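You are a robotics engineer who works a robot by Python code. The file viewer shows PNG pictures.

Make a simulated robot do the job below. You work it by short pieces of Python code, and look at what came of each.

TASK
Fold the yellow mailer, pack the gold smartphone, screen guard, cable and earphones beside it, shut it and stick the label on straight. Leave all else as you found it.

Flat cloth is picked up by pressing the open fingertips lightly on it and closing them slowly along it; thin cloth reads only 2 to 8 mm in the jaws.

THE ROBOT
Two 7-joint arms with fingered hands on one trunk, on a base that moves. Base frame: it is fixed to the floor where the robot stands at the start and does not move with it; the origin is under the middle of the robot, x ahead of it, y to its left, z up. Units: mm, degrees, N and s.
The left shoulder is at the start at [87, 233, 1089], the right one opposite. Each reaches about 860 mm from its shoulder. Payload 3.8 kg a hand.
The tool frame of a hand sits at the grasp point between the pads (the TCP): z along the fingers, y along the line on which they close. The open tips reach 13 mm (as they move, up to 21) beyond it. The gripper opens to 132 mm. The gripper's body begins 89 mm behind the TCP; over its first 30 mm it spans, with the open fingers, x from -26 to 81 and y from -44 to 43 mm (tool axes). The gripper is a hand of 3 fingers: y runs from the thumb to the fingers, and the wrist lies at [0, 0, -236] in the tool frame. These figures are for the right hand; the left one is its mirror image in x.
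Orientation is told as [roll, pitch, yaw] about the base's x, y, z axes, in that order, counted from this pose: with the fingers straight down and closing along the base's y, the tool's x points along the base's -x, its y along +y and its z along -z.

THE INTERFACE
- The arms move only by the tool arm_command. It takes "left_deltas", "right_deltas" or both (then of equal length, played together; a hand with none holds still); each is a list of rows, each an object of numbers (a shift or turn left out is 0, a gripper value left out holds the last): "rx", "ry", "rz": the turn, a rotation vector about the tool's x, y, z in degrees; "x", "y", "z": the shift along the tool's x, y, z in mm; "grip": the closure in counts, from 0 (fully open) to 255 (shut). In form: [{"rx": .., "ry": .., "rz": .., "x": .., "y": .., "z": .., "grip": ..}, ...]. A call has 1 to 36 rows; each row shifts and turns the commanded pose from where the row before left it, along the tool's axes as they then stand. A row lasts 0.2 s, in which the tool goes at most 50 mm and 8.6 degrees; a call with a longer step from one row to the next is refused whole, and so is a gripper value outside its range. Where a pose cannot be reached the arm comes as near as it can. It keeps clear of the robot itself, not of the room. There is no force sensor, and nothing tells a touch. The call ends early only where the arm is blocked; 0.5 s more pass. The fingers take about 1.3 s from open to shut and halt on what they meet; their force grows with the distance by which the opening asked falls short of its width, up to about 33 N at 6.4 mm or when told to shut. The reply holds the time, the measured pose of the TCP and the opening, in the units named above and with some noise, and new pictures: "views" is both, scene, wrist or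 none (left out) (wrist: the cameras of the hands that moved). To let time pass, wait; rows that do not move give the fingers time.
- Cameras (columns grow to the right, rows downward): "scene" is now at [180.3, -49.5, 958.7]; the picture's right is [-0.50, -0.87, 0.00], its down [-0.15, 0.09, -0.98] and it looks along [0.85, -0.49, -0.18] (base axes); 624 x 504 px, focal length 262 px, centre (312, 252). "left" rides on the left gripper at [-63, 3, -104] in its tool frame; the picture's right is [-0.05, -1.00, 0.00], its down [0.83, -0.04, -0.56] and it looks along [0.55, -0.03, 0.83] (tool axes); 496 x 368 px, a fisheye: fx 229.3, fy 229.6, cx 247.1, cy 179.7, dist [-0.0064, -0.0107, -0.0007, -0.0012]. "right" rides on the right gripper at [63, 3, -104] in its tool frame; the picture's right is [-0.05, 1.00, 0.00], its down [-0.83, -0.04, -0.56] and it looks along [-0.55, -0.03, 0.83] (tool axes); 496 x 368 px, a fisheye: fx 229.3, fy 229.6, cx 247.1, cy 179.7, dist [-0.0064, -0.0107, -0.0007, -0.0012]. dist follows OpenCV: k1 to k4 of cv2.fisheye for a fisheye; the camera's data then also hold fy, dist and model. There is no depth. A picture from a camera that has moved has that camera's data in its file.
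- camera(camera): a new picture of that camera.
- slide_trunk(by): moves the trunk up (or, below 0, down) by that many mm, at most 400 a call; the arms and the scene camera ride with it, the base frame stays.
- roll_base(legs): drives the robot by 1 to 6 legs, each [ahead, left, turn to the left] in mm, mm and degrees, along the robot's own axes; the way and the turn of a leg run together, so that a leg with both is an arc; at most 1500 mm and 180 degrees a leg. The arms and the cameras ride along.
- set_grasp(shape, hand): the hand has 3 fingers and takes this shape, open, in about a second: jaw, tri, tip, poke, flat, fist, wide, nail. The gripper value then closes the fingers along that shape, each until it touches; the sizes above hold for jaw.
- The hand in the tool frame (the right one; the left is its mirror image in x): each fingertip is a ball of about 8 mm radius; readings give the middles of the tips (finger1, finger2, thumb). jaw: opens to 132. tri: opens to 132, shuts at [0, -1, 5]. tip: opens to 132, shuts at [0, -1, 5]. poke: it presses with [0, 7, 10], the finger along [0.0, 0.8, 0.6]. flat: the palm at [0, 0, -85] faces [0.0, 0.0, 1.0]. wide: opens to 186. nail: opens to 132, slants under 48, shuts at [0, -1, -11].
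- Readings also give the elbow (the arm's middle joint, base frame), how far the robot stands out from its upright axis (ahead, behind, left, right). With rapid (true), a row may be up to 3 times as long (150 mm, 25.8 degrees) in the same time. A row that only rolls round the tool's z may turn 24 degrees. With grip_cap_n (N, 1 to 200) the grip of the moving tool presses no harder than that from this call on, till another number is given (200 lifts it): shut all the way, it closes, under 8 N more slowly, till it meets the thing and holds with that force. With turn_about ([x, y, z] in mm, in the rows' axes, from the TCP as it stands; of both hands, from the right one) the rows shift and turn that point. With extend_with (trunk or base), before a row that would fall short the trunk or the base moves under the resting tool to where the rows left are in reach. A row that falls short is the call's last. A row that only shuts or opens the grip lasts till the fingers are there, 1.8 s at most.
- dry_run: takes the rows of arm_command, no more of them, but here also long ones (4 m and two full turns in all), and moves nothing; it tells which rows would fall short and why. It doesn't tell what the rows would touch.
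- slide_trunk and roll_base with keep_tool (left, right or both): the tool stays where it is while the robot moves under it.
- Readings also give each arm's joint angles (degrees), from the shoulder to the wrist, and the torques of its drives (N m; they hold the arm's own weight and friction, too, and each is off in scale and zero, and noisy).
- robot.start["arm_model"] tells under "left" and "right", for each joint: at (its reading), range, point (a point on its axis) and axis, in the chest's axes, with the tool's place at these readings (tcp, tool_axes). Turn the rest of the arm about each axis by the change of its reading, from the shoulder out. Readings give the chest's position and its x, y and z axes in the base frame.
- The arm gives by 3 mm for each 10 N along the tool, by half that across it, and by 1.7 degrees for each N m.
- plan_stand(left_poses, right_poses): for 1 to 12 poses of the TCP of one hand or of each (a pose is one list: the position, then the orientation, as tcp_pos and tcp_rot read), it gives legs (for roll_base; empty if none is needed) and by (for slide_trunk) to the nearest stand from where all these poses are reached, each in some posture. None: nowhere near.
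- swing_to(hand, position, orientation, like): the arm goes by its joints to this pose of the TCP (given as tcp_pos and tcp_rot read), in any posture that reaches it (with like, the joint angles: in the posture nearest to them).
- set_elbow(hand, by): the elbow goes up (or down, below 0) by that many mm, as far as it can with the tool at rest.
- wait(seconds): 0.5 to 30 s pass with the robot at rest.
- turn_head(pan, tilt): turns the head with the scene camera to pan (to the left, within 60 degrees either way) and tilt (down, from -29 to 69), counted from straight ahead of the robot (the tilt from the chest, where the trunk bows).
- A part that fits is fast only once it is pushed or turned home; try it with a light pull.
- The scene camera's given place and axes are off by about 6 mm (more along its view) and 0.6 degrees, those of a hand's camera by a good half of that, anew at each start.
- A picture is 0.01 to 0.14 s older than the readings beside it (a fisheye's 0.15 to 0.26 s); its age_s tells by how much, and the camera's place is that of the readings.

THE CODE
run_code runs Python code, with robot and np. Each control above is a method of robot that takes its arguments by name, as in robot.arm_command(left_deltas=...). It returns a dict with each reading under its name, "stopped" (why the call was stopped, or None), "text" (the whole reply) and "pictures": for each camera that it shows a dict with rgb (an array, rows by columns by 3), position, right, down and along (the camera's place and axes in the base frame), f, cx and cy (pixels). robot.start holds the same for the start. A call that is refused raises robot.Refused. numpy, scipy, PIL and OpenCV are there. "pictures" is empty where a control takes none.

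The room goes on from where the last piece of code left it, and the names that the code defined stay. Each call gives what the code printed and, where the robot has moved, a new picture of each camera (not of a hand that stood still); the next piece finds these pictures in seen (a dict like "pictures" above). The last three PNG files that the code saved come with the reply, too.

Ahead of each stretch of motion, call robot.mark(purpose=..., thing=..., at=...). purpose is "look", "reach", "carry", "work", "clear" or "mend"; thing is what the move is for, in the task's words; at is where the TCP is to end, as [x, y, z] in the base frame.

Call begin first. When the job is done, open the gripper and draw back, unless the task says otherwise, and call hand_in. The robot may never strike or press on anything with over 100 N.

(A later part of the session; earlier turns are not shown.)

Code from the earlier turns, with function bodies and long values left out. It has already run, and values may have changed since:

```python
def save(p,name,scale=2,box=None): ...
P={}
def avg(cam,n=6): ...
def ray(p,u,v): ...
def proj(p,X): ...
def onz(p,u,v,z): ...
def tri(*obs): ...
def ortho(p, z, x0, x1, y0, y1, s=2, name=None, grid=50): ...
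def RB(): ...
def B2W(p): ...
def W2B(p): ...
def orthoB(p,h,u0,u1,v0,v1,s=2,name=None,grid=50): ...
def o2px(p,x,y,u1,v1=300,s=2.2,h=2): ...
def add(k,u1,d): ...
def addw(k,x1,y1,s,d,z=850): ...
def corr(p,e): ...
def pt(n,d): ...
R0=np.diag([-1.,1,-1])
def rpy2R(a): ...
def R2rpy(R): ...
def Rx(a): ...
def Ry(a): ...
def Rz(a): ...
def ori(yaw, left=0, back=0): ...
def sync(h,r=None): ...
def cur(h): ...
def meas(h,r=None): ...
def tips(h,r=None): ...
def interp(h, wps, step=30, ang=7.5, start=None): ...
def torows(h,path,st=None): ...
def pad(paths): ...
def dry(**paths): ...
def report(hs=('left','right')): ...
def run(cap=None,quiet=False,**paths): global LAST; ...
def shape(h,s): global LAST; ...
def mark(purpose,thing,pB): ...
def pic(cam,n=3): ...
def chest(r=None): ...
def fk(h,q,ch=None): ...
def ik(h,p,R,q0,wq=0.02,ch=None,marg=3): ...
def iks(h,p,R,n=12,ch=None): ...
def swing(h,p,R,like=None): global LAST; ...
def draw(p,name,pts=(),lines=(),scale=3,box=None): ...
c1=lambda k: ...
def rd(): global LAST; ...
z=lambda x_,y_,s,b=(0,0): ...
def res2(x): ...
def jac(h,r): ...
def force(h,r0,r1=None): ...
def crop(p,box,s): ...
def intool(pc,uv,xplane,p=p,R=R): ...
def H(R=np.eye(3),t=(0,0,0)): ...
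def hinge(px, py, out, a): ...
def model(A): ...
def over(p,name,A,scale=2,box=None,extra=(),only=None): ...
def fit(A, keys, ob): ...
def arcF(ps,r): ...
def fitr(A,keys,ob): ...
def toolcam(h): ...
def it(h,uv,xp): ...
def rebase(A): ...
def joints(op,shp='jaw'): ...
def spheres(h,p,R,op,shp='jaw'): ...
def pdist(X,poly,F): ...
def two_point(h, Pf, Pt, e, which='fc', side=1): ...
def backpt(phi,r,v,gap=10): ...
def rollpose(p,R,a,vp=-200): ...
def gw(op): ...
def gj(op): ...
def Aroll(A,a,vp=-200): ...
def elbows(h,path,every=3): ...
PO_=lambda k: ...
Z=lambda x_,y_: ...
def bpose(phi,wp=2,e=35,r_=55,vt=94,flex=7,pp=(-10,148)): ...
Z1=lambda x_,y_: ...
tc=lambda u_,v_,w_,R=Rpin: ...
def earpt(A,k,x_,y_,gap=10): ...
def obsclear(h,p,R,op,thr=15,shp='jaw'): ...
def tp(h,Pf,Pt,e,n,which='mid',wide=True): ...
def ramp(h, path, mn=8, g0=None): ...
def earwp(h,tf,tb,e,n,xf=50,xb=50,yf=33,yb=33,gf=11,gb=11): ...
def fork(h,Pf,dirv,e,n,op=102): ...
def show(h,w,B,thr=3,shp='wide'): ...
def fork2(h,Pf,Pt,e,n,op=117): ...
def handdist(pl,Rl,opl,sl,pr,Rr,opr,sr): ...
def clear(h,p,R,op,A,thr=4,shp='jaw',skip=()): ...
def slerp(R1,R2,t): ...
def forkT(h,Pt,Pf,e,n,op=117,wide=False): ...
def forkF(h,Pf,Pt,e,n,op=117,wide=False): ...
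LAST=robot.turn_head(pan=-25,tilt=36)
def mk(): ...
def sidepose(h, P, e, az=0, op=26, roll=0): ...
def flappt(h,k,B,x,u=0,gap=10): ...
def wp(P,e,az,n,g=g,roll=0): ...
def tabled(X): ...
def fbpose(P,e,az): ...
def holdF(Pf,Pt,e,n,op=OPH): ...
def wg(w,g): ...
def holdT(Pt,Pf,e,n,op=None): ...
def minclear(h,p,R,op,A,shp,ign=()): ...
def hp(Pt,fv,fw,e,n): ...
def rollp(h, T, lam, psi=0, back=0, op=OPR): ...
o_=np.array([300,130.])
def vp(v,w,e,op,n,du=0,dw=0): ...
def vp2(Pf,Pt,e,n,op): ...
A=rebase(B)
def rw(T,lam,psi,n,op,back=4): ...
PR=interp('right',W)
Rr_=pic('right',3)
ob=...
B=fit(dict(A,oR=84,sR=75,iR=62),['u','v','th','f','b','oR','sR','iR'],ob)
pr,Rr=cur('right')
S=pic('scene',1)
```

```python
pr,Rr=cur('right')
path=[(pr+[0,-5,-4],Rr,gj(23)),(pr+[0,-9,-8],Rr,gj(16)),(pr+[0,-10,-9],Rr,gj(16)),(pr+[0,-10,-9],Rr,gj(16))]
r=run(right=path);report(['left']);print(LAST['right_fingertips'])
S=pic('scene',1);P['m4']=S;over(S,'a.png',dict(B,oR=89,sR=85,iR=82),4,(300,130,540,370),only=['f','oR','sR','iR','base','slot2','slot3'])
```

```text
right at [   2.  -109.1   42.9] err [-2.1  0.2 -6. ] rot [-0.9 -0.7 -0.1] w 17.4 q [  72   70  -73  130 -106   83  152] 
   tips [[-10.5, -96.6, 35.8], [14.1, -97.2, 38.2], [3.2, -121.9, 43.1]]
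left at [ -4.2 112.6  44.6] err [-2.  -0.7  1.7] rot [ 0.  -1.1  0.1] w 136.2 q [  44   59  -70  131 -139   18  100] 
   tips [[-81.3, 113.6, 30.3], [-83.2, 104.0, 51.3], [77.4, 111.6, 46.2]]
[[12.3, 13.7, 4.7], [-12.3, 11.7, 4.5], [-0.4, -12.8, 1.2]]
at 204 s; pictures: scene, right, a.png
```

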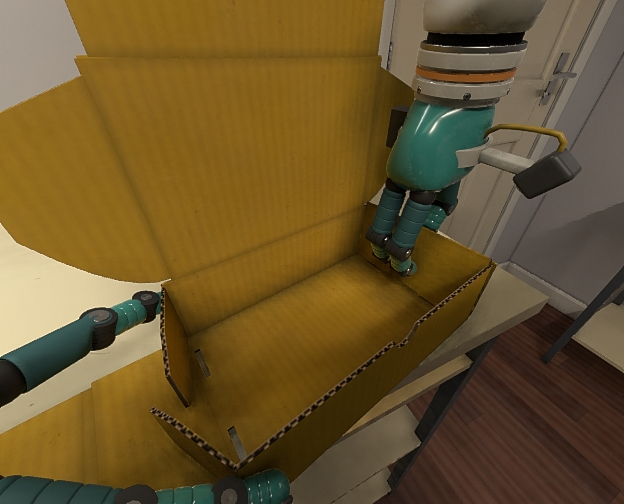

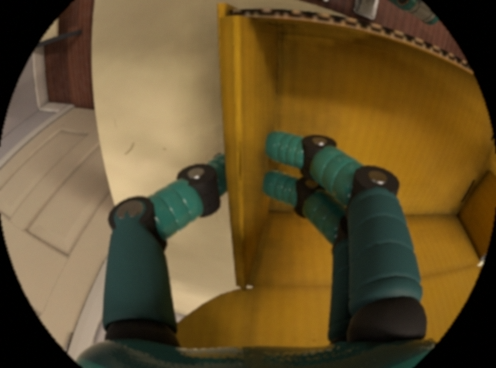

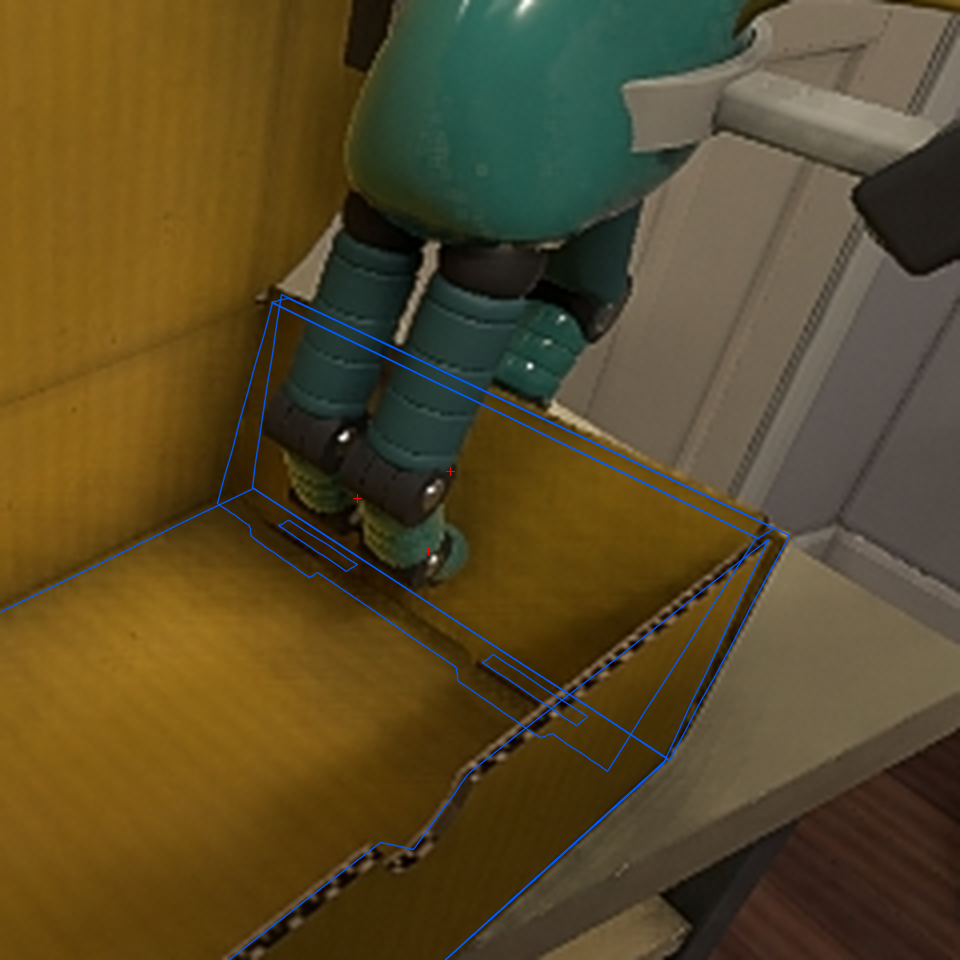

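```python
print(LAST['text'][-600:]);print([k for k in LAST.keys()])
S=pic('scene',5);P['m4']=S;Rr_=pic('right',4);Ll=pic('left',4);P['m4r']=Rr_;P['m4l']=Ll
def enh(p,name,scale,box,gam=.6):
    from PIL import Image
    im=p['rgb'][box[1]:box[3],box[0]:box[2]].astype(float)/255;im=(im/max(np.percentile(im,98),.05)).clip(0,1)**gam
    Image.fromarray((im*255).astype('uint8')).resize(((box[2]-box[0])*scale,(box[3]-box[1])*scale),Image.BICUBIC).save(name)
enh(S,'a.png',10,(345,235,455,320));enh(Rr_,'b.png',6,(200,0,350,160));enh(Ll,'c.png',8,(220,100,300,200))
```

```text
w
right_fingertips: [[12.3, 13.7, 4.7], [-12.3, 11.7, 4.5], [-0.4, -12.8, 1.2]]
right_joint angles: [71.8, 70.4, -73.4, 129.8, -106.1, 83.1, 151.7]
right_joint torques: [11.69, 4.03, 6.15, 0.48, 0.21, -0.28, 0.01]
right_elbow: [505.3, -806.4, 1181.3]
right joints allow a turn about the tool's z of: [20.0, -330.0]
trunk travel left (down, up): [-483.0, -1.0]
robot x, y, heading: [210.4, -349.7, 6.9]
stands out: [397.0, 280.0, 543.0, 554.0]
chest position: [196.4, -354.5, 1183.2]
chest axes: [[0.9853, 0.1243, -0.117], [-0.1252, 0.9921, 0.0], [0.116, 0.0147, 0.9931]]
head pan, tilt: [-25.1, 36.1]
['stopped', 'text', 't', 'left_tcp_pos', 'left_tcp_rot', 'left_width', 'left_shape', 'left_fingertips', 'left_joint angles', 'left_joint torques', 'left_elbow', 'right_tcp_pos', 'right_tcp_rot', 'right_width', 'right_shape', 'right_fingertips', 'right_joint angles', 'right_joint torques', 'right_elbow', "right joints allow a turn about the tool's z of", 'trunk travel left (down, up)', 'robot x, y, heading', 'stands out', 'chest position', 'chest axes', 'head pan, tilt', 'pictures']
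at 204 s; pictures: a.png, b.png, c.png
```

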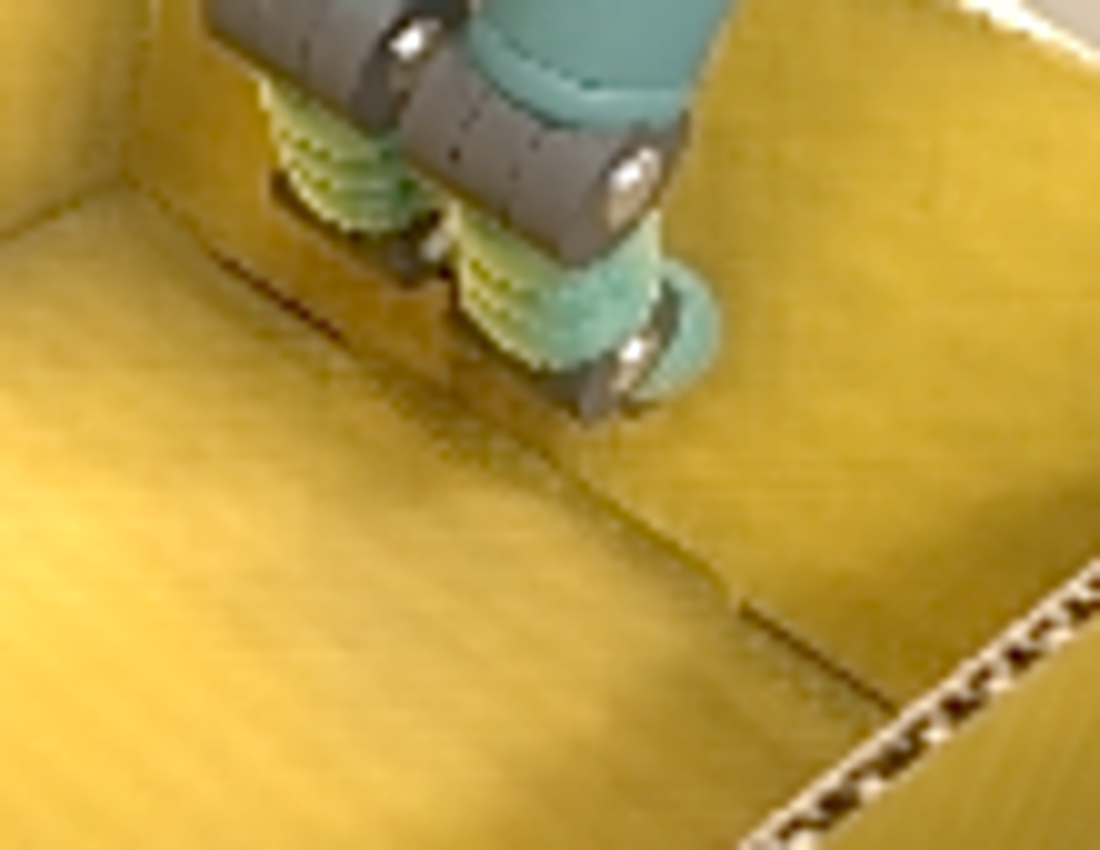

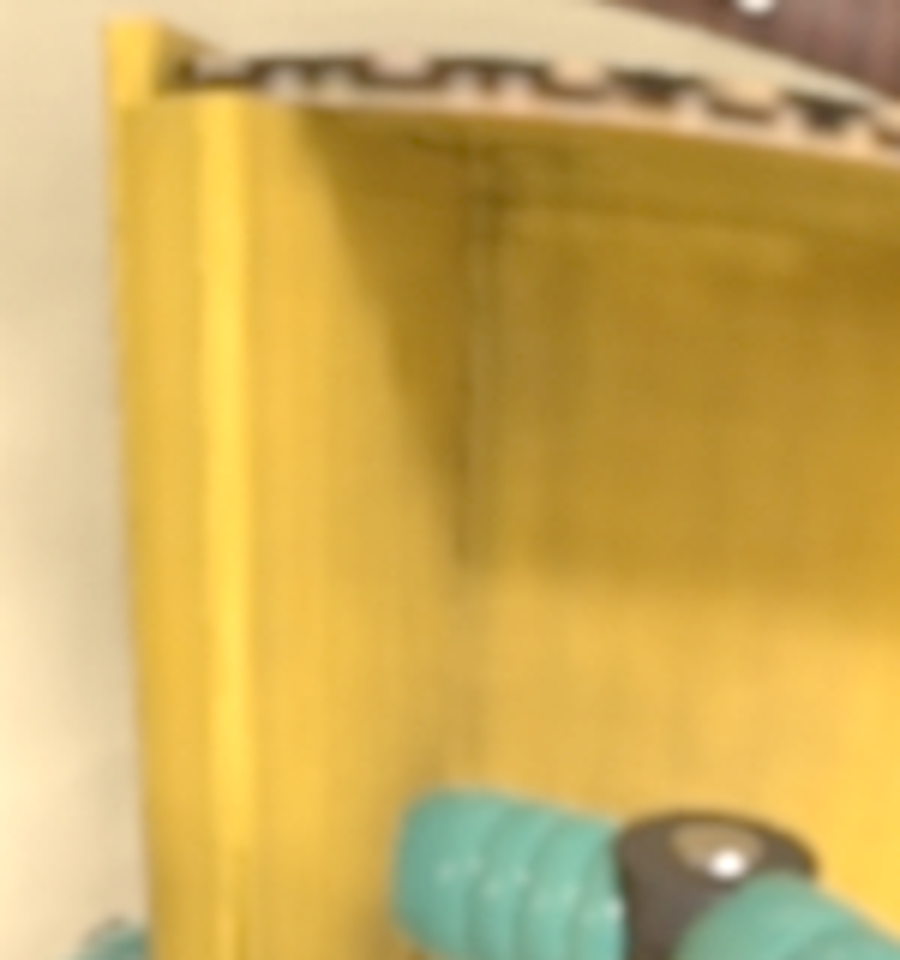

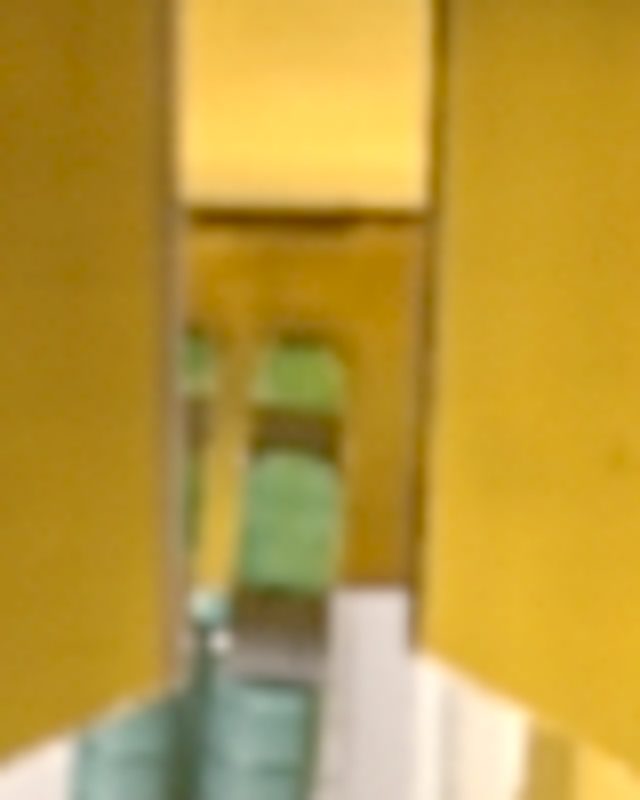

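```python
pr,Rr=cur('right')
mark('work','tabs of the right inner wall',pr+[0,-2,-16])
path=[(pr+[0,-1,0],Rr,255),(pr+[0,-2,0],Rr,255),(pr+[0,-2,-5],Rr,255),(pr+[0,-2,-11],Rr,255),(pr+[0,-2,-17],Rr,255)]
r=run(right=path);report(['left']);print(LAST['right_fingertips']);print([l for l in r['text'].split('\n') if not l.split(':')[0] in r.keys()])
S=pic('scene',5);P['m5']=S;Rr_=pic('right',4);Ll=pic('left',4);P['m5r']=Rr_;P['m5l']=Ll
enh(S,'a.png',10,(345,235,455,320));enh(Rr_,'b.png',6,(200,0,350,160));enh(Ll,'c.png',8,(220,100,300,200))
```

```text
right at [   1.8 -111.7   37.1] err [-2.4 -0.4  5.2] rot [-1.2 -0.9 -0.1] w 16.1 q [  71   70  -74  129 -108   82  151] 
   tips [[-9.7, -102.2, 31.7], [13.3, -101.8, 35.1], [2.1, -121.5, 38.4]]
left at [ -4.7 111.9  43. ] err [-2.4 -1.4  0.1] rot [ 0.1 -1.1  0.1] w 136.1 q [  44   59  -70  131 -138   18  100] 
   tips [[-80.6, 113.5, 28.6], [-82.0, 102.9, 49.5], [76.9, 110.9, 44.6]]
[[11.3, 10.6, 3.3], [-11.9, 9.5, 2.0], [0.1, -9.9, -0.2]]
[]
at 205 s; pictures: scene, right, a.png, b.png, c.png
```

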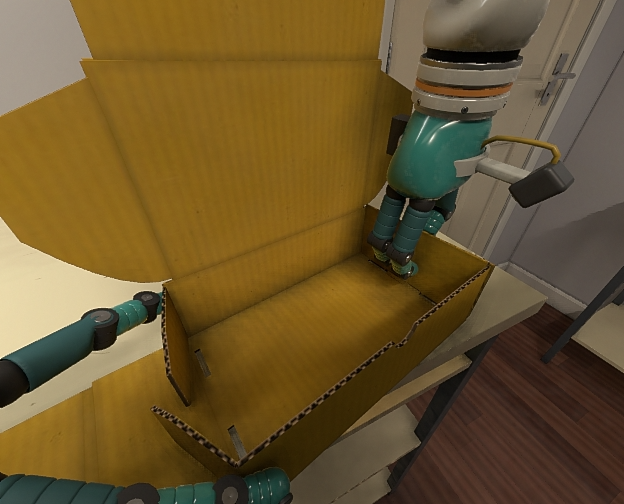

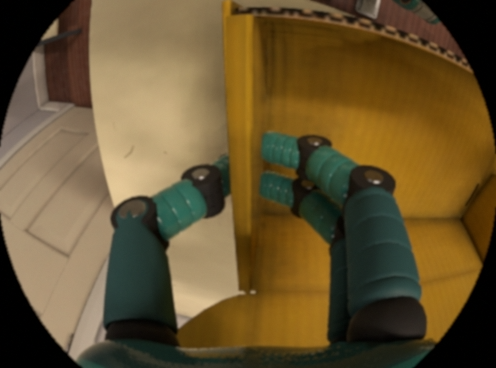

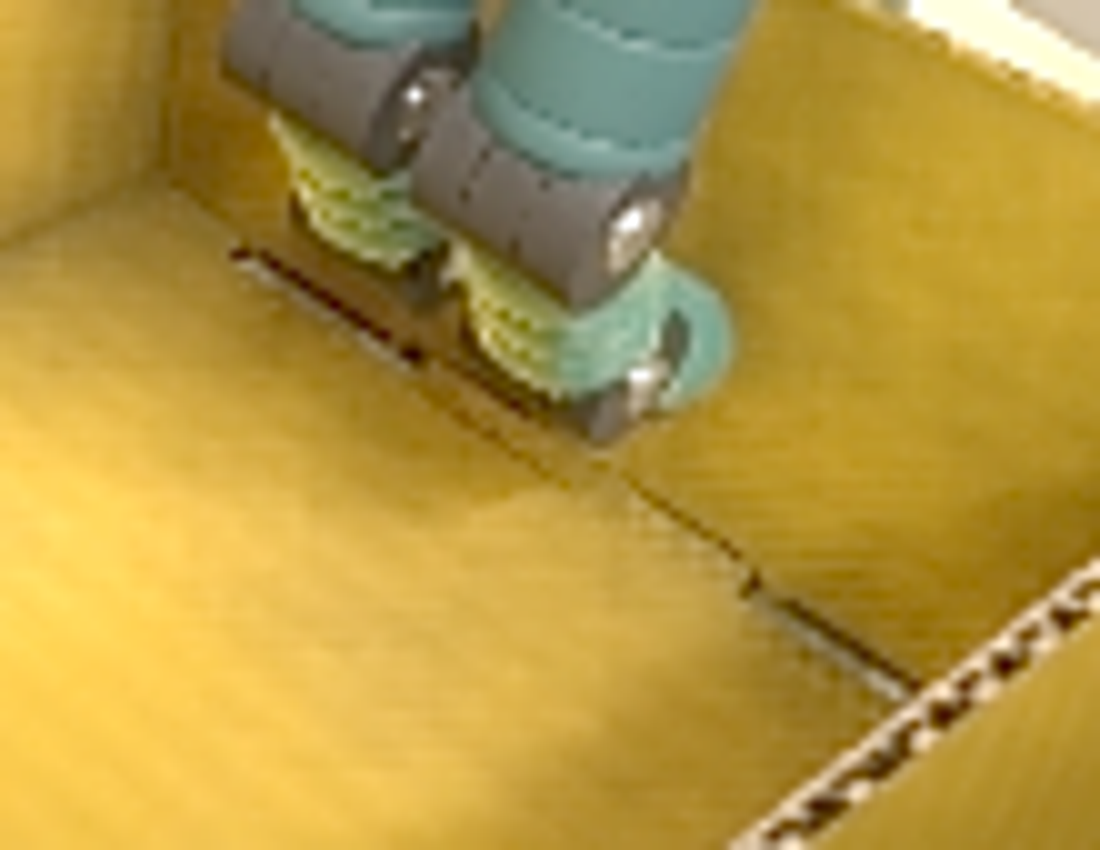

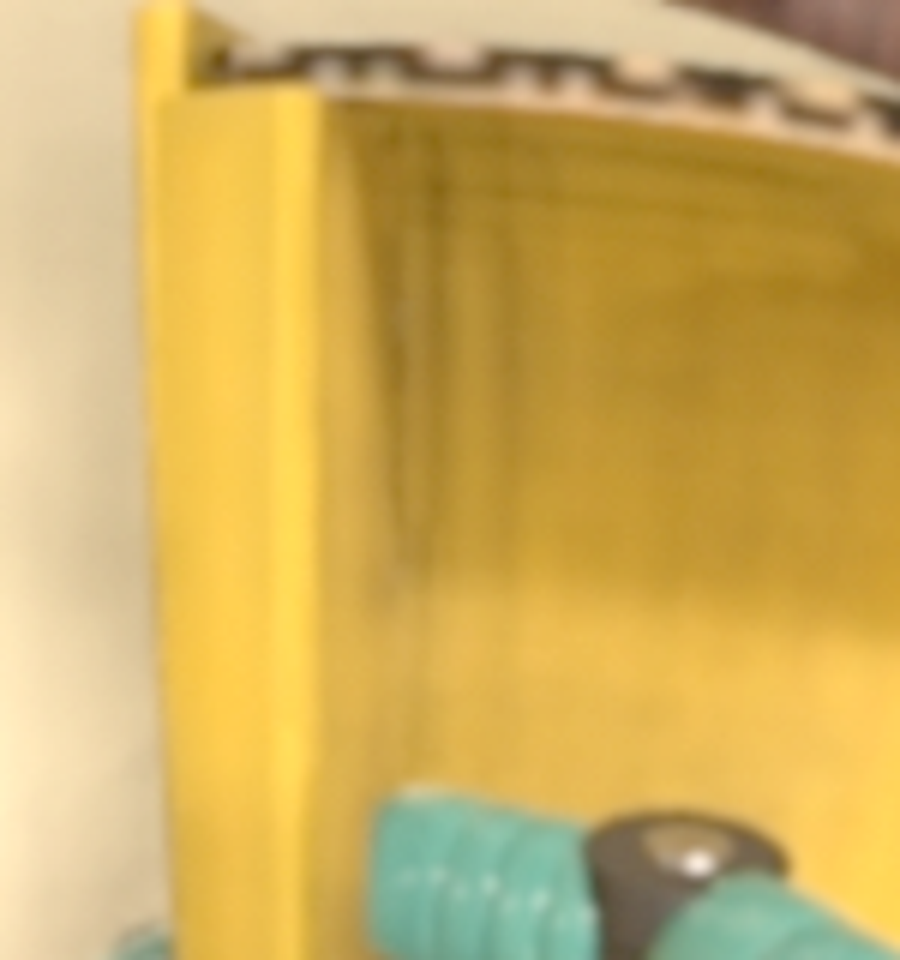

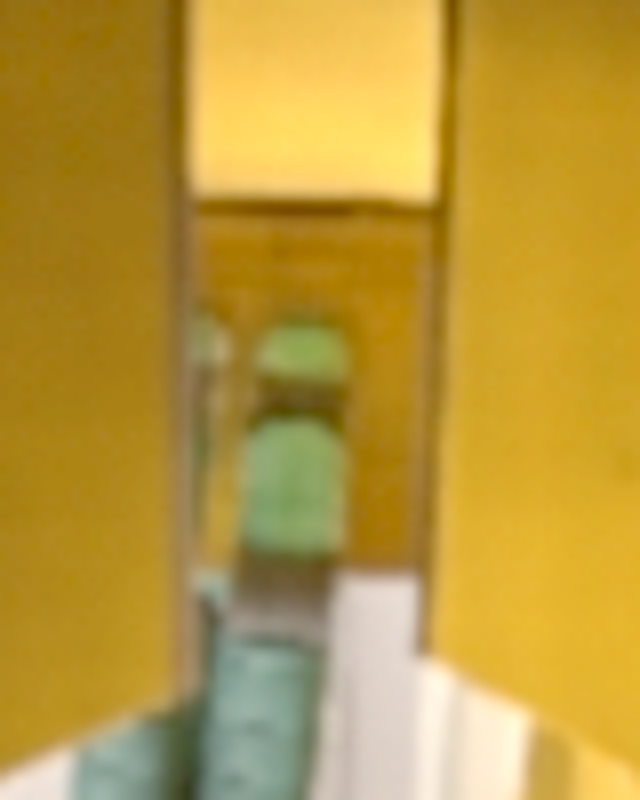

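```python
pr,Rr=cur('right')
mark('clear','right side wall of the yellow mailer',pr+[0,0,12])
r=run(right=[(pr+[0,0,8],Rr,gj(34)),(pr+[0,0,12],Rr,gj(34)),(pr+[0,0,12],Rr,gj(34))]);print(LAST['right_fingertips'])
S=pic('scene',4);P['m6']=S;Rr_=pic('right',3);P['m6r']=Rr_
enh(S,'a.png',10,(345,235,455,320));enh(Rr_,'b.png',4,(150,0,400,250))
```

```text
right at [   1.2 -109.9   38.2] err [-2.9  1.3 -5.7] rot [-0.9 -0.6  0.1] w 33.7 q [  71   70  -73  130 -107   83  152] 
   tips [[-11.7, -87.6, 29.9], [12.7, -87.5, 32.7], [2.9, -133.0, 37.5]]
[[12.1, 23.7, 5.0], [-12.4, 22.3, 4.2], [-0.2, -22.9, 3.1]]
at 207 s; pictures: scene, right, a.png, b.png
```

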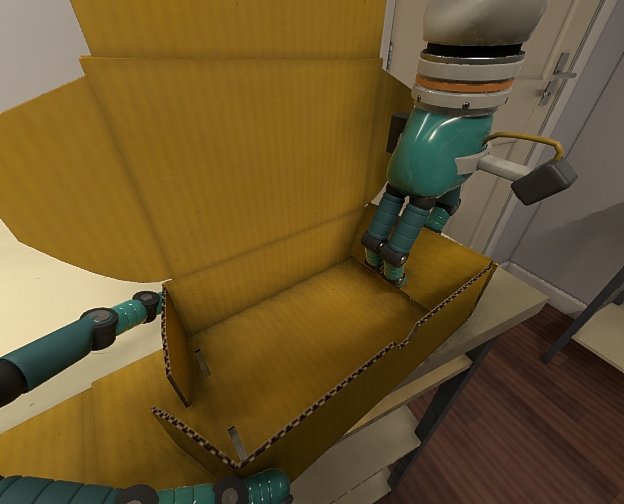

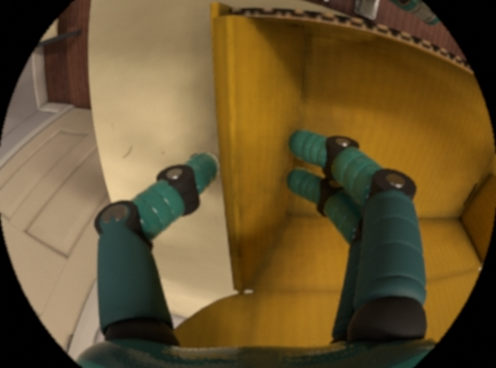

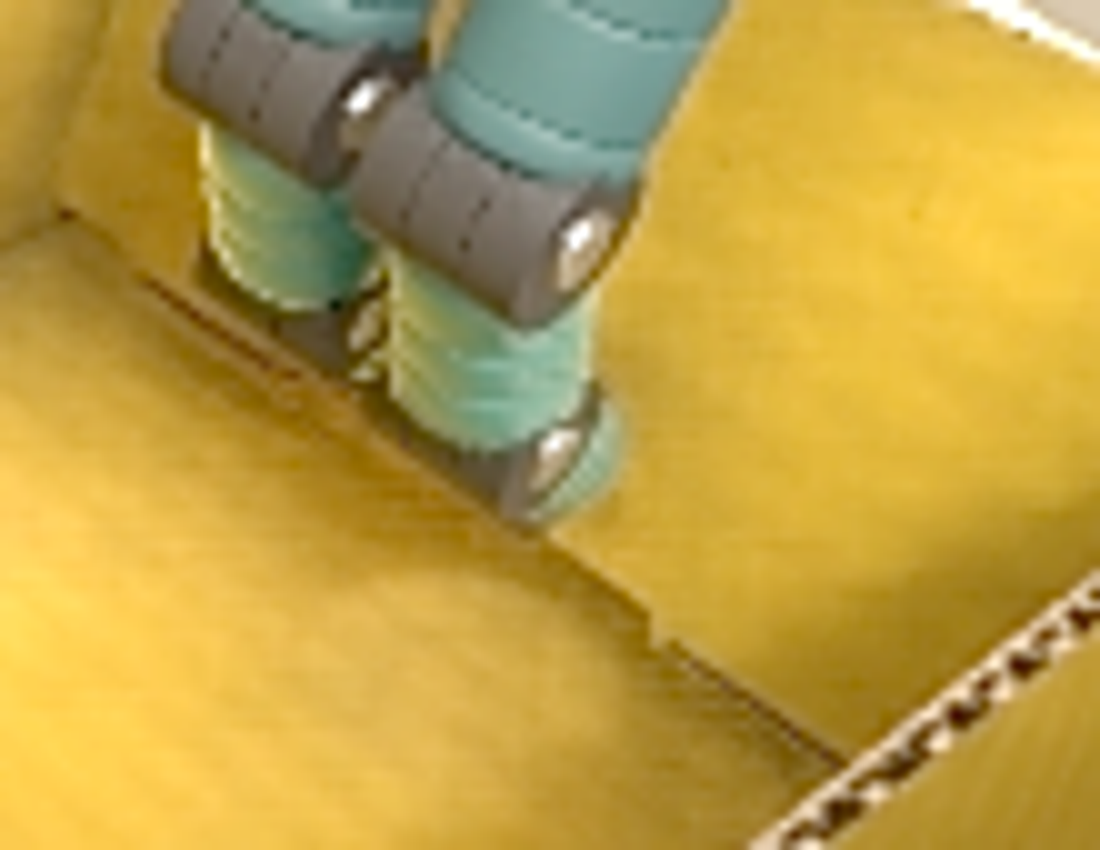

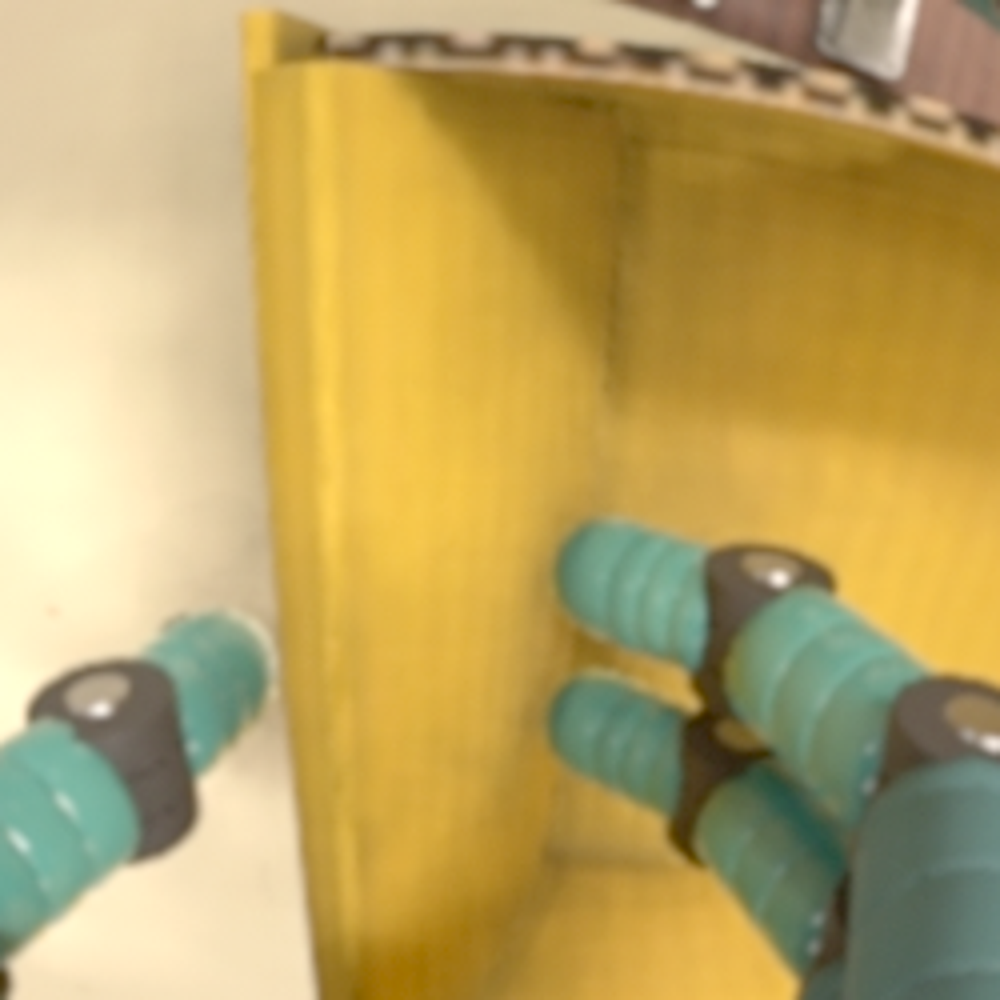

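```python
A=rebase(B);A.update(oR=89,sR=75,iR=104,f=85,b=85,lid=-2);report()
pr,Rr=cur('right')
for e in(30,36,42):
    p,R,op,_=two_point('left',(-42,-108,85),(44,-108,85),e,'fc',1)
    print(e,p.round(),round(op),clear('left',p,R,op,A,8,'wide'),handdist(p,R,op,'wide',*meas('right'),8,'jaw'))
    pr2,Rr2=rollp('right',(5,-122,38),8,3,4,8);print('   ',handdist(p,R,op,'wide',pr2,Rr2,8,'jaw'))
```

```text
left at [ -2.2 113.4  43.3] err [-2.1 -1.3  0.4] rot [ 0.2 -1.1  0.1] w 136.1 q [  44   59  -70  131 -139   18  100] 
   tips [[-78.1, 114.5, 28.9], [-79.4, 103.9, 49.8], [79.4, 113.0, 44.9]]
right at [   4.9 -108.5   38.2] err [-2.9  1.3 -5.7] rot [-0.8 -0.6  0.1] w 33.7 q [  71   70  -73  130 -107   83  152] 
   tips [[-8.1, -86.3, 29.9], [16.3, -85.9, 32.7], [6.8, -131.5, 37.5]]
30 [   2. -107.   93.] 69 {'fctip:efR': 7, 'thtip:ebR': 7, 'fctip:oR': 7, 'thtip:oR': 7, 'fctip:sR': 1, 'fcL0:sR': 5, 'thtip:sR': 1, 'thL0:sR': 5, 'fctip:iR': 1, 'fcL0:iR': 6, 'thtip:iR': 1, 'thL0:iR': 5} (0, 'fbL1', 'cam')
    (16, 'fbL1', 'fcL2')
36 [   2. -107.   93.] 69 {'fctip:efR': 7, 'thtip:ebR': 7, 'fctip:oR': 7, 'thtip:oR': 7, 'fctip:sR': 1, 'fcL0:sR': 6, 'thtip:sR': 1, 'thL0:sR': 5, 'fctip:iR': 1, 'fcL0:iR': 6, 'thtip:iR': 1, 'thL0:iR': 6} (-4, 'fbL1', 'cam')
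    (16, 'fbL1', 'cam')
42 [   2. -108.   93.] 69 {'fctip:efR': 7, 'thtip:ebR': 7, 'fctip:oR': 7, 'thtip:oR': 7, 'fctip:sR': 1, 'fcL0:sR': 6, 'thtip:sR': 1, 'thL0:sR': 6, 'fctip:iR': 1, 'fcL0:iR': 6, 'thtip:iR': 1, 'thL0:iR': 6} (-8, 'fbL2', 'cam')
    (12, 'fbL1', 'cam')
at 207 s; pictures: none, as the robot has not moved
```

```python
RP=Rz(3)@Rx(15)@Ry(-4)@R0
pR=np.array([7.5,-111.5,42.])
path=interp('right',[(pr+[0,-1,0],slerp(Rr,RP,.35),gj(20),1),(pR,RP,gj(12),2),(pR,RP,255,2)])
mark('mend','right inner wall of the yellow mailer',pR)
r=run(right=path);print(LAST['right_fingertips'])
pP,RPl,op,_=two_point('left',(-42,-108,85),(44,-108,85),32,'fc',1)
pl,Rl=cur('left');g=gw(69)
W=[(pl+[0,10,4],Rl,gw(176),2),(pl+[0,45,22],Rl,gw(176),2),(np.array([0,150,125.]),slerp(Rl,RPl,.4),g,3),(np.array([0,60,150.]),RPl,g,3),(np.array([0,-60,135.]),RPl,g,4),(pP+[0,0,14],RPl,g,3)]
PL=interp('left',W)
for w in PL: op=186*(1-w[2]/255);print(w[0].round(),round(op),clear('left',w[0],w[1],op,A,6,'wide'),clear('left',w[0],w[1],140,A,3,'wide') if 100<w[0][1] and op<100 else '',handdist(w[0],w[1],op,'wide',*meas('right'),8,'jaw'))
dry(left=PL);elbows('left',PL,4)
```

```text
right at [   5.8 -112.2   35.2] err [-1.7 -0.7 -6.8] rot [-1.  -0.4 -0. ] w 17.4 q [ 62  80 -67 124 -90  64 132] 
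   tips [[-6.8, -98.3, 35.2], [17.0, -98.8, 36.4], [6.1, -120.3, 33.1]]
[[12.0, 14.2, 2.6], [-11.7, 12.7, 2.8], [0.1, -8.3, 0.1]]
[ -0. 120.  45.] 176 {}  (207, 'fbtip', 'fcL2')
[ -0. 125.  47.] 176 {}  (211, 'fbtip', 'fcL2')
[ -0. 142.  56.] 176 {}  (226, 'fbtip', 'fcL2')
[ -0. 160.  65.] 176 {}  (242, 'fbtip', 'fcL2')
[ -0. 156.  85.] 69 {} {} (214, 'fbtip', 'fcL2')
[ -0. 153. 105.] 69 {} {'thtip:dL': -4, 'thL0:dL': 0} (211, 'fbtip', 'fcL2')
[  0. 150. 125.] 69 {} {'thtip:dL': -5, 'thL0:dL': -4, 'thL1:dL': -1} (211, 'fbtip', 'fcL2')
[  0. 120. 133.] 69 {} {'thtip:dL': -2, 'thL0:dL': -2, 'thL1:dL': 0} (184, 'fbtip', 'fcL2')
[  0.  90. 142.] 69 {}  (158, 'fbtip', 'fcL2')
[  0.  60. 150.] 69 {}  (134, 'fbtip', 'fcL2')
[  0.  30. 146.] 69 {}  (106, 'fbtip', 'fcL2')
[  0.   0. 142.] 69 {}  (78, 'fbtip', 'fcL2')
[  0. -30. 139.] 69 {}  (50, 'fbtip', 'palm')
[  0. -60. 135.] 69 {}  (24, 'fbtip', 'palm')
[  1. -76. 126.] 69 {}  (11, 'fbtip', 'palm')
[  1. -91. 116.] 69 {}  (6, 'fbtip', 'palm')
[   2. -107.  107.] 69 {}  (10, 'fbL0', 'palm')
every row is in reach
left fingertips at the last pose, as now bent (base frame): [[515.0, -566.0, 952.0], [521.0, -578.0, 972.0], [664.0, -508.0, 946.0]]
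0 [  45   60  -72  131 -136   16  100] 0.0 elbow [-17. 626. 209.] wrist [ -3. 334. 145.]
4 [  51   72  -74  138 -130   13  101] 0.0 elbow [-20. 656. 270.] wrist [ -3. 369. 188.]
8 [  41   46  -42  138 -119   54  100] 0.0 elbow [-12. 572. 155.] wrist [ -1. 293. 262.]
12 [  53   24  -50  123 -130   60  109] 0.0 elbow [ 24. 441. 140.] wrist [ -0. 170. 264.]
16 [  55   13  -55  107 -135   55  106] 0.0 elbow [ 15. 376. 134.] wrist [  2.  94. 232.]
at 208 s; pictures: scene, right
```

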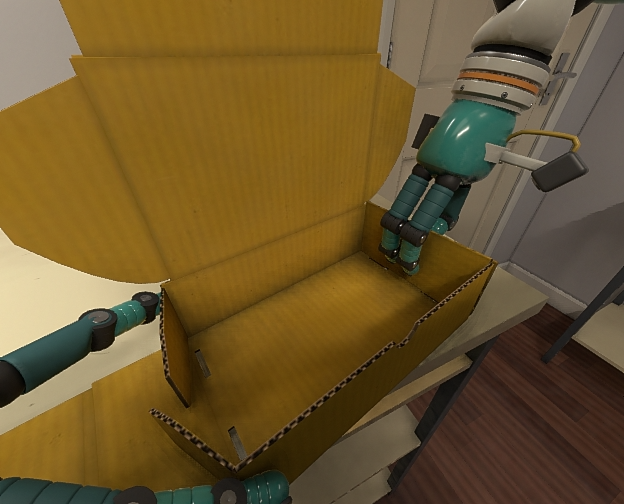

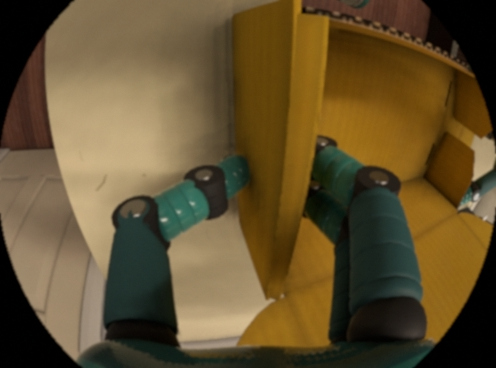

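```python
EL=np.array([-2.1,-1.2,.8])
W=[(pl+[0,10,4],Rl,gw(176),2),(pl+[0,55,26],Rl,gw(176),2),(np.array([0,176,112.]),slerp(Rl,RPl,.4),g,3),(np.array([0,80,122.]),RPl,g,3),(np.array([0,-60,114.]),RPl,g,4),(pP+[0,0,12]-EL,RPl,g,3)]
PL=interp('left',W)
mark('reach','top of the right side wall',PL[-1][0])
r=run(left=PL);report(['right'])
S=pic('scene',3);P['n1']=S;Rr_=pic('right',3);Ll=pic('left',3);P['n1r']=Rr_;P['n1l']=Ll
over(S,'a.png',A,2);over(Ll,'b.png',A,2,only=['oR','sR','iR','slot2','slot3','base']);over(Rr_,'c.png',A,2,only=['oR','sR','iR'])
```

```text
left at [  -0.  -106.6  103.7] err [-4.  -0.9 -0.2] rot [ 0.2 -1.3  0.1] w 69.1 q [  68   20  -69  108 -137   44  122] 
   tips [[-43.2, -107.7, 95.7], [-40.6, -120.4, 115.2], [43.9, -106.1, 96.8]]
right at [   4.9 -111.1   35.2] err [-2.6  0.4 -6.8] rot [-1.  -0.4 -0. ] w 13.9 q [ 62  80 -67 124 -90  64 132] 
   tips [[-7.2, -97.2, 33.6], [16.3, -97.5, 35.2], [4.6, -117.2, 33.9]]
at 212 s; pictures: scene, right, left, a.png, b.png, c.png
```

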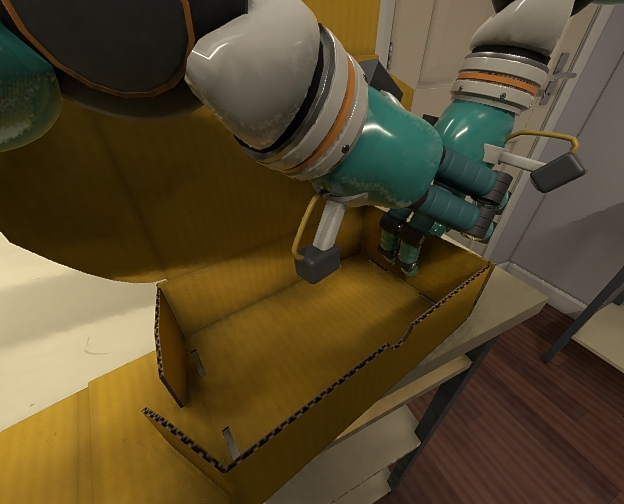

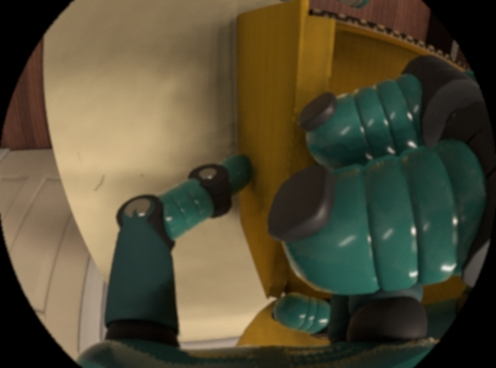

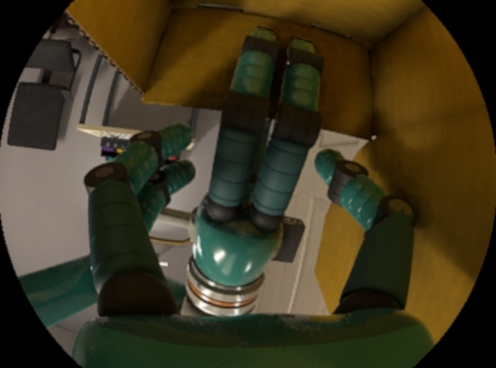

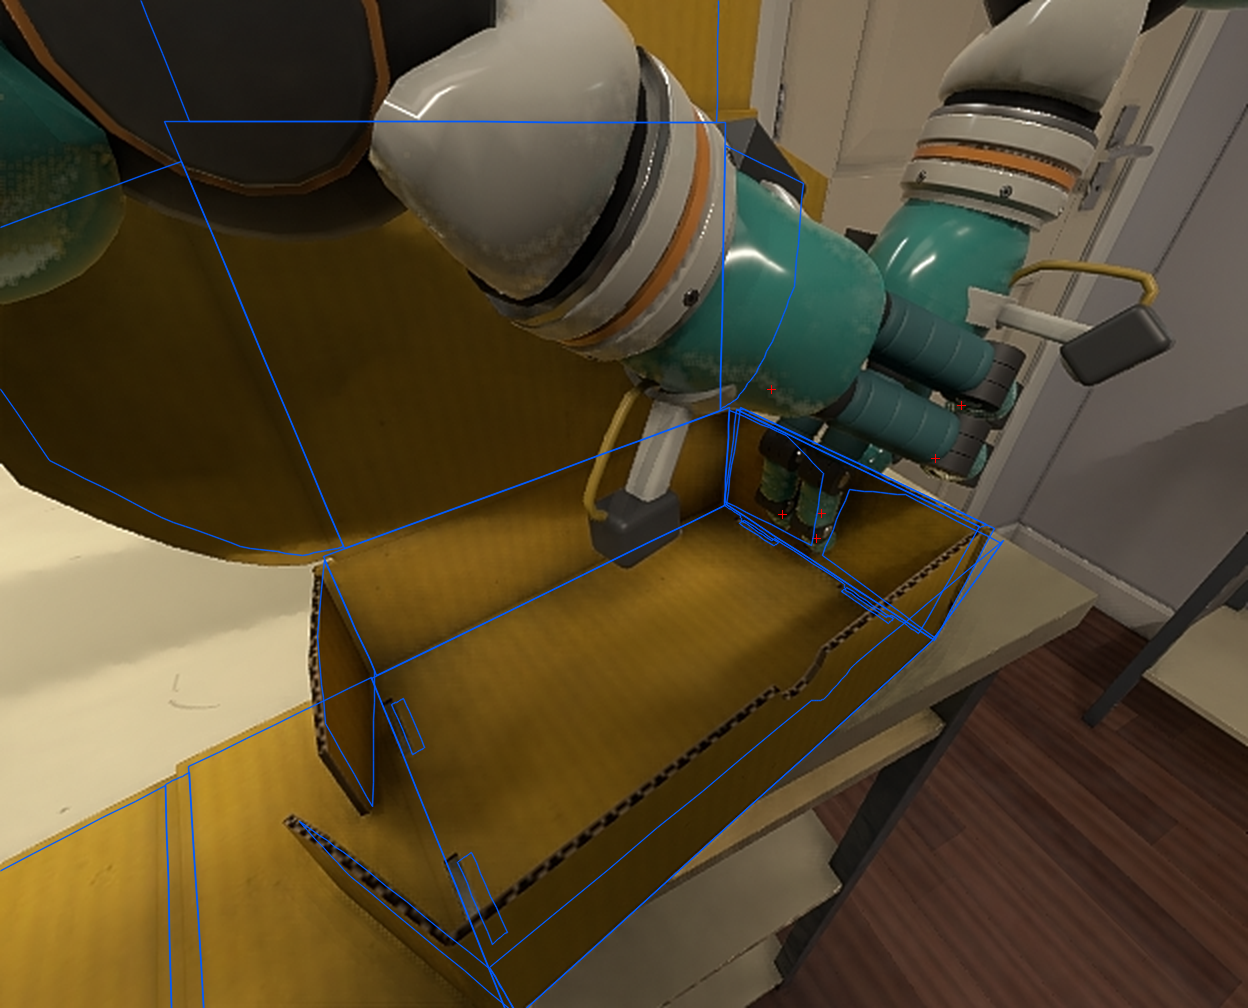

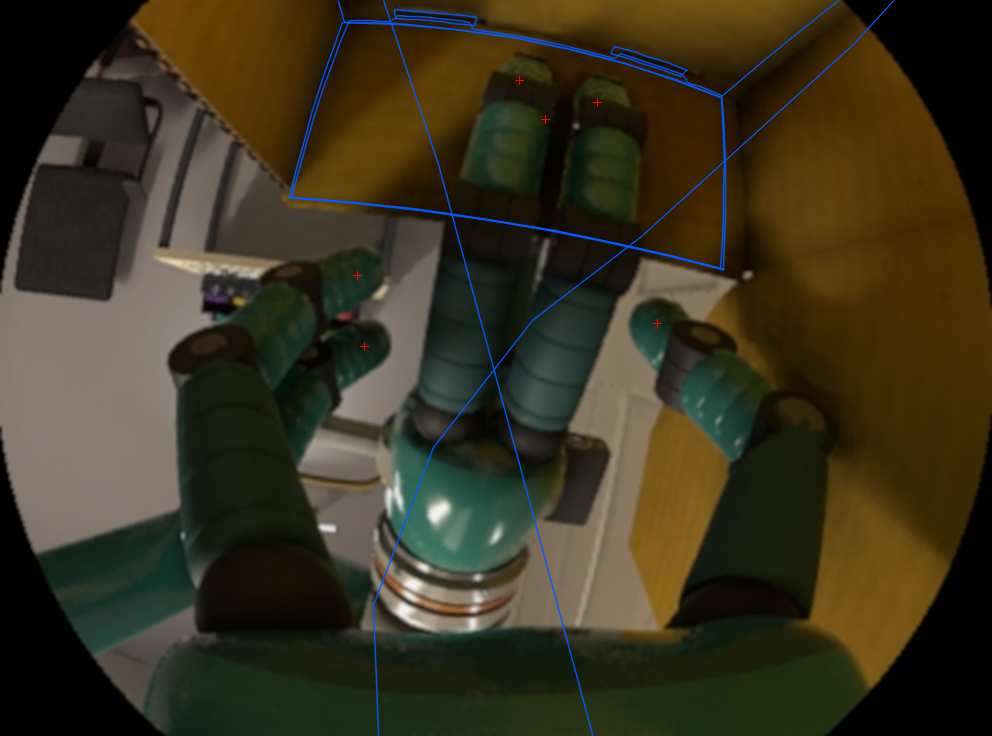

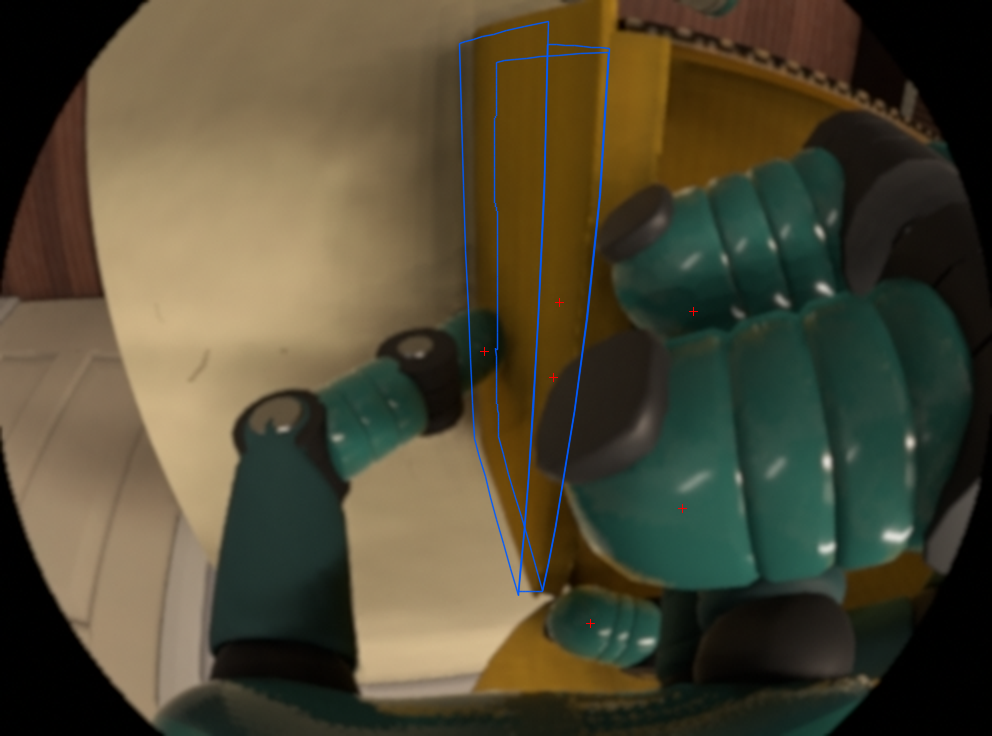

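```python
Z0=849.3
for nm,px,w_ in[('inner top edge front',(668,38),75.5),('inner top edge mid',(657,180),75.5),('outer top edge',(601,60),74),('outer top edge2',(591,300),74),('fc ball',(664,278),95.7),('thumb ball',(588,626),96.8)]:
    print(nm,W2B(onz(Rr_,px[0]/2,px[1]/2,Z0+w_)).round(1))
ob=[(S,'base',(-24,109.7),np.array([452,857])/2),(S,'base',(52,109.7),np.array([389,701])/2),(S,'f',(69.7,-113.3),np.array([452,940])/2),(S,'oL',(70.5,-72),np.array([177,765])/2),(S,'f',(69.7,11),np.array([824,651])/2),(S,'f',(69.7,-11),np.array([778,690])/2),(S,'f',(69.7,113.3),np.array([976,530])/2),(S,'b',(69.7,113.3),np.array([317,566])/2),
(Ll,'iR',(0,-68.5),np.array([288,203])/2),(Ll,'iR',(0,68.5),np.array([738,272])/2)]
B=fit(dict(A,f=90,b=90),['u','v','th','f','b'],ob);print(model(B)[0]['iR'][[0,-2]].round(1))
```

```text
inner top edge front [ -71.5 -101.4   75.5]
inner top edge mid [ -51.4 -101.2   75.5]
outer top edge [ -67.3 -110.2   74. ]
outer top edge2 [ -32.2 -108.7   74. ]
fc ball [ -47.5 -112.3   95.7]
thumb ball [  46.5 -105.9   96.8]
{'u': 2.1, 'v': 3.9, 'th': -0.2, 'f': 90.0, 'b': 91.6} res [-0.9  0.1 -1.3  0.   0.3 -0.9 -0.3  0.3  0.2  0.2  0.5 -1.8  1.1  1.3 -1.1  0.3  1.8 -5.  -2.6 -1.9]
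[[ -66.7 -105.4   74.6]
 [  70.3 -105.9   74.6]]
at 212 s; pictures: none, as the robot has not moved
```

```python
pl,Rl=cur('left');r1=LAST
R2=Rz(-1.5)@Rl
mark('work','top of the right side wall, to click its tabs',pl+[0,4,-26])
r=run(left=interp('left',[(pl+[1,4,-6],R2,None,1),(pl+[1,4,-14],R2,None,1),(pl+[1,4,-22],R2,None,3)]));report(['right']);print(force('left',r1,r).round(1));print([l for l in r['text'].split('\n') if not l.split(':')[0] in r.keys()])
S=pic('scene',3);P['n2']=S;Rr_=pic('right',3);Ll=pic('left',3);P['n2r']=Rr_;P['n2l']=Ll
enh(Ll,'b.png',4,(130,0,400,180));enh(P['n1l'],'a.png',4,(130,0,400,180));enh(S,'c.png',8,(360,230,500,330))
```

```text
left at [   0.8 -102.8   91.3] err [-4.1 -1.1  9.4] rot [-0.7 -1.  -0.3] w 68.3 q [  67   22  -70  107 -136   40  120] 
   tips [[-43.3, -102.2, 82.2], [-40.1, -115.1, 103.2], [44.0, -103.7, 84.7]]
right at [   5.5 -111.9   33.4] err [-2.  -0.4 -8.6] rot [-1.2 -0.3 -0. ] w 13.7 q [ 62  80 -68 123 -91  64 132] 
   tips [[-7.5, -99.2, 31.6], [17.1, -98.3, 33.7], [6.7, -118.9, 30.5]]
[-0.2 -1.2 13.7]
[]
at 214 s; pictures: scene, left, b.png, a.png, c.png
```

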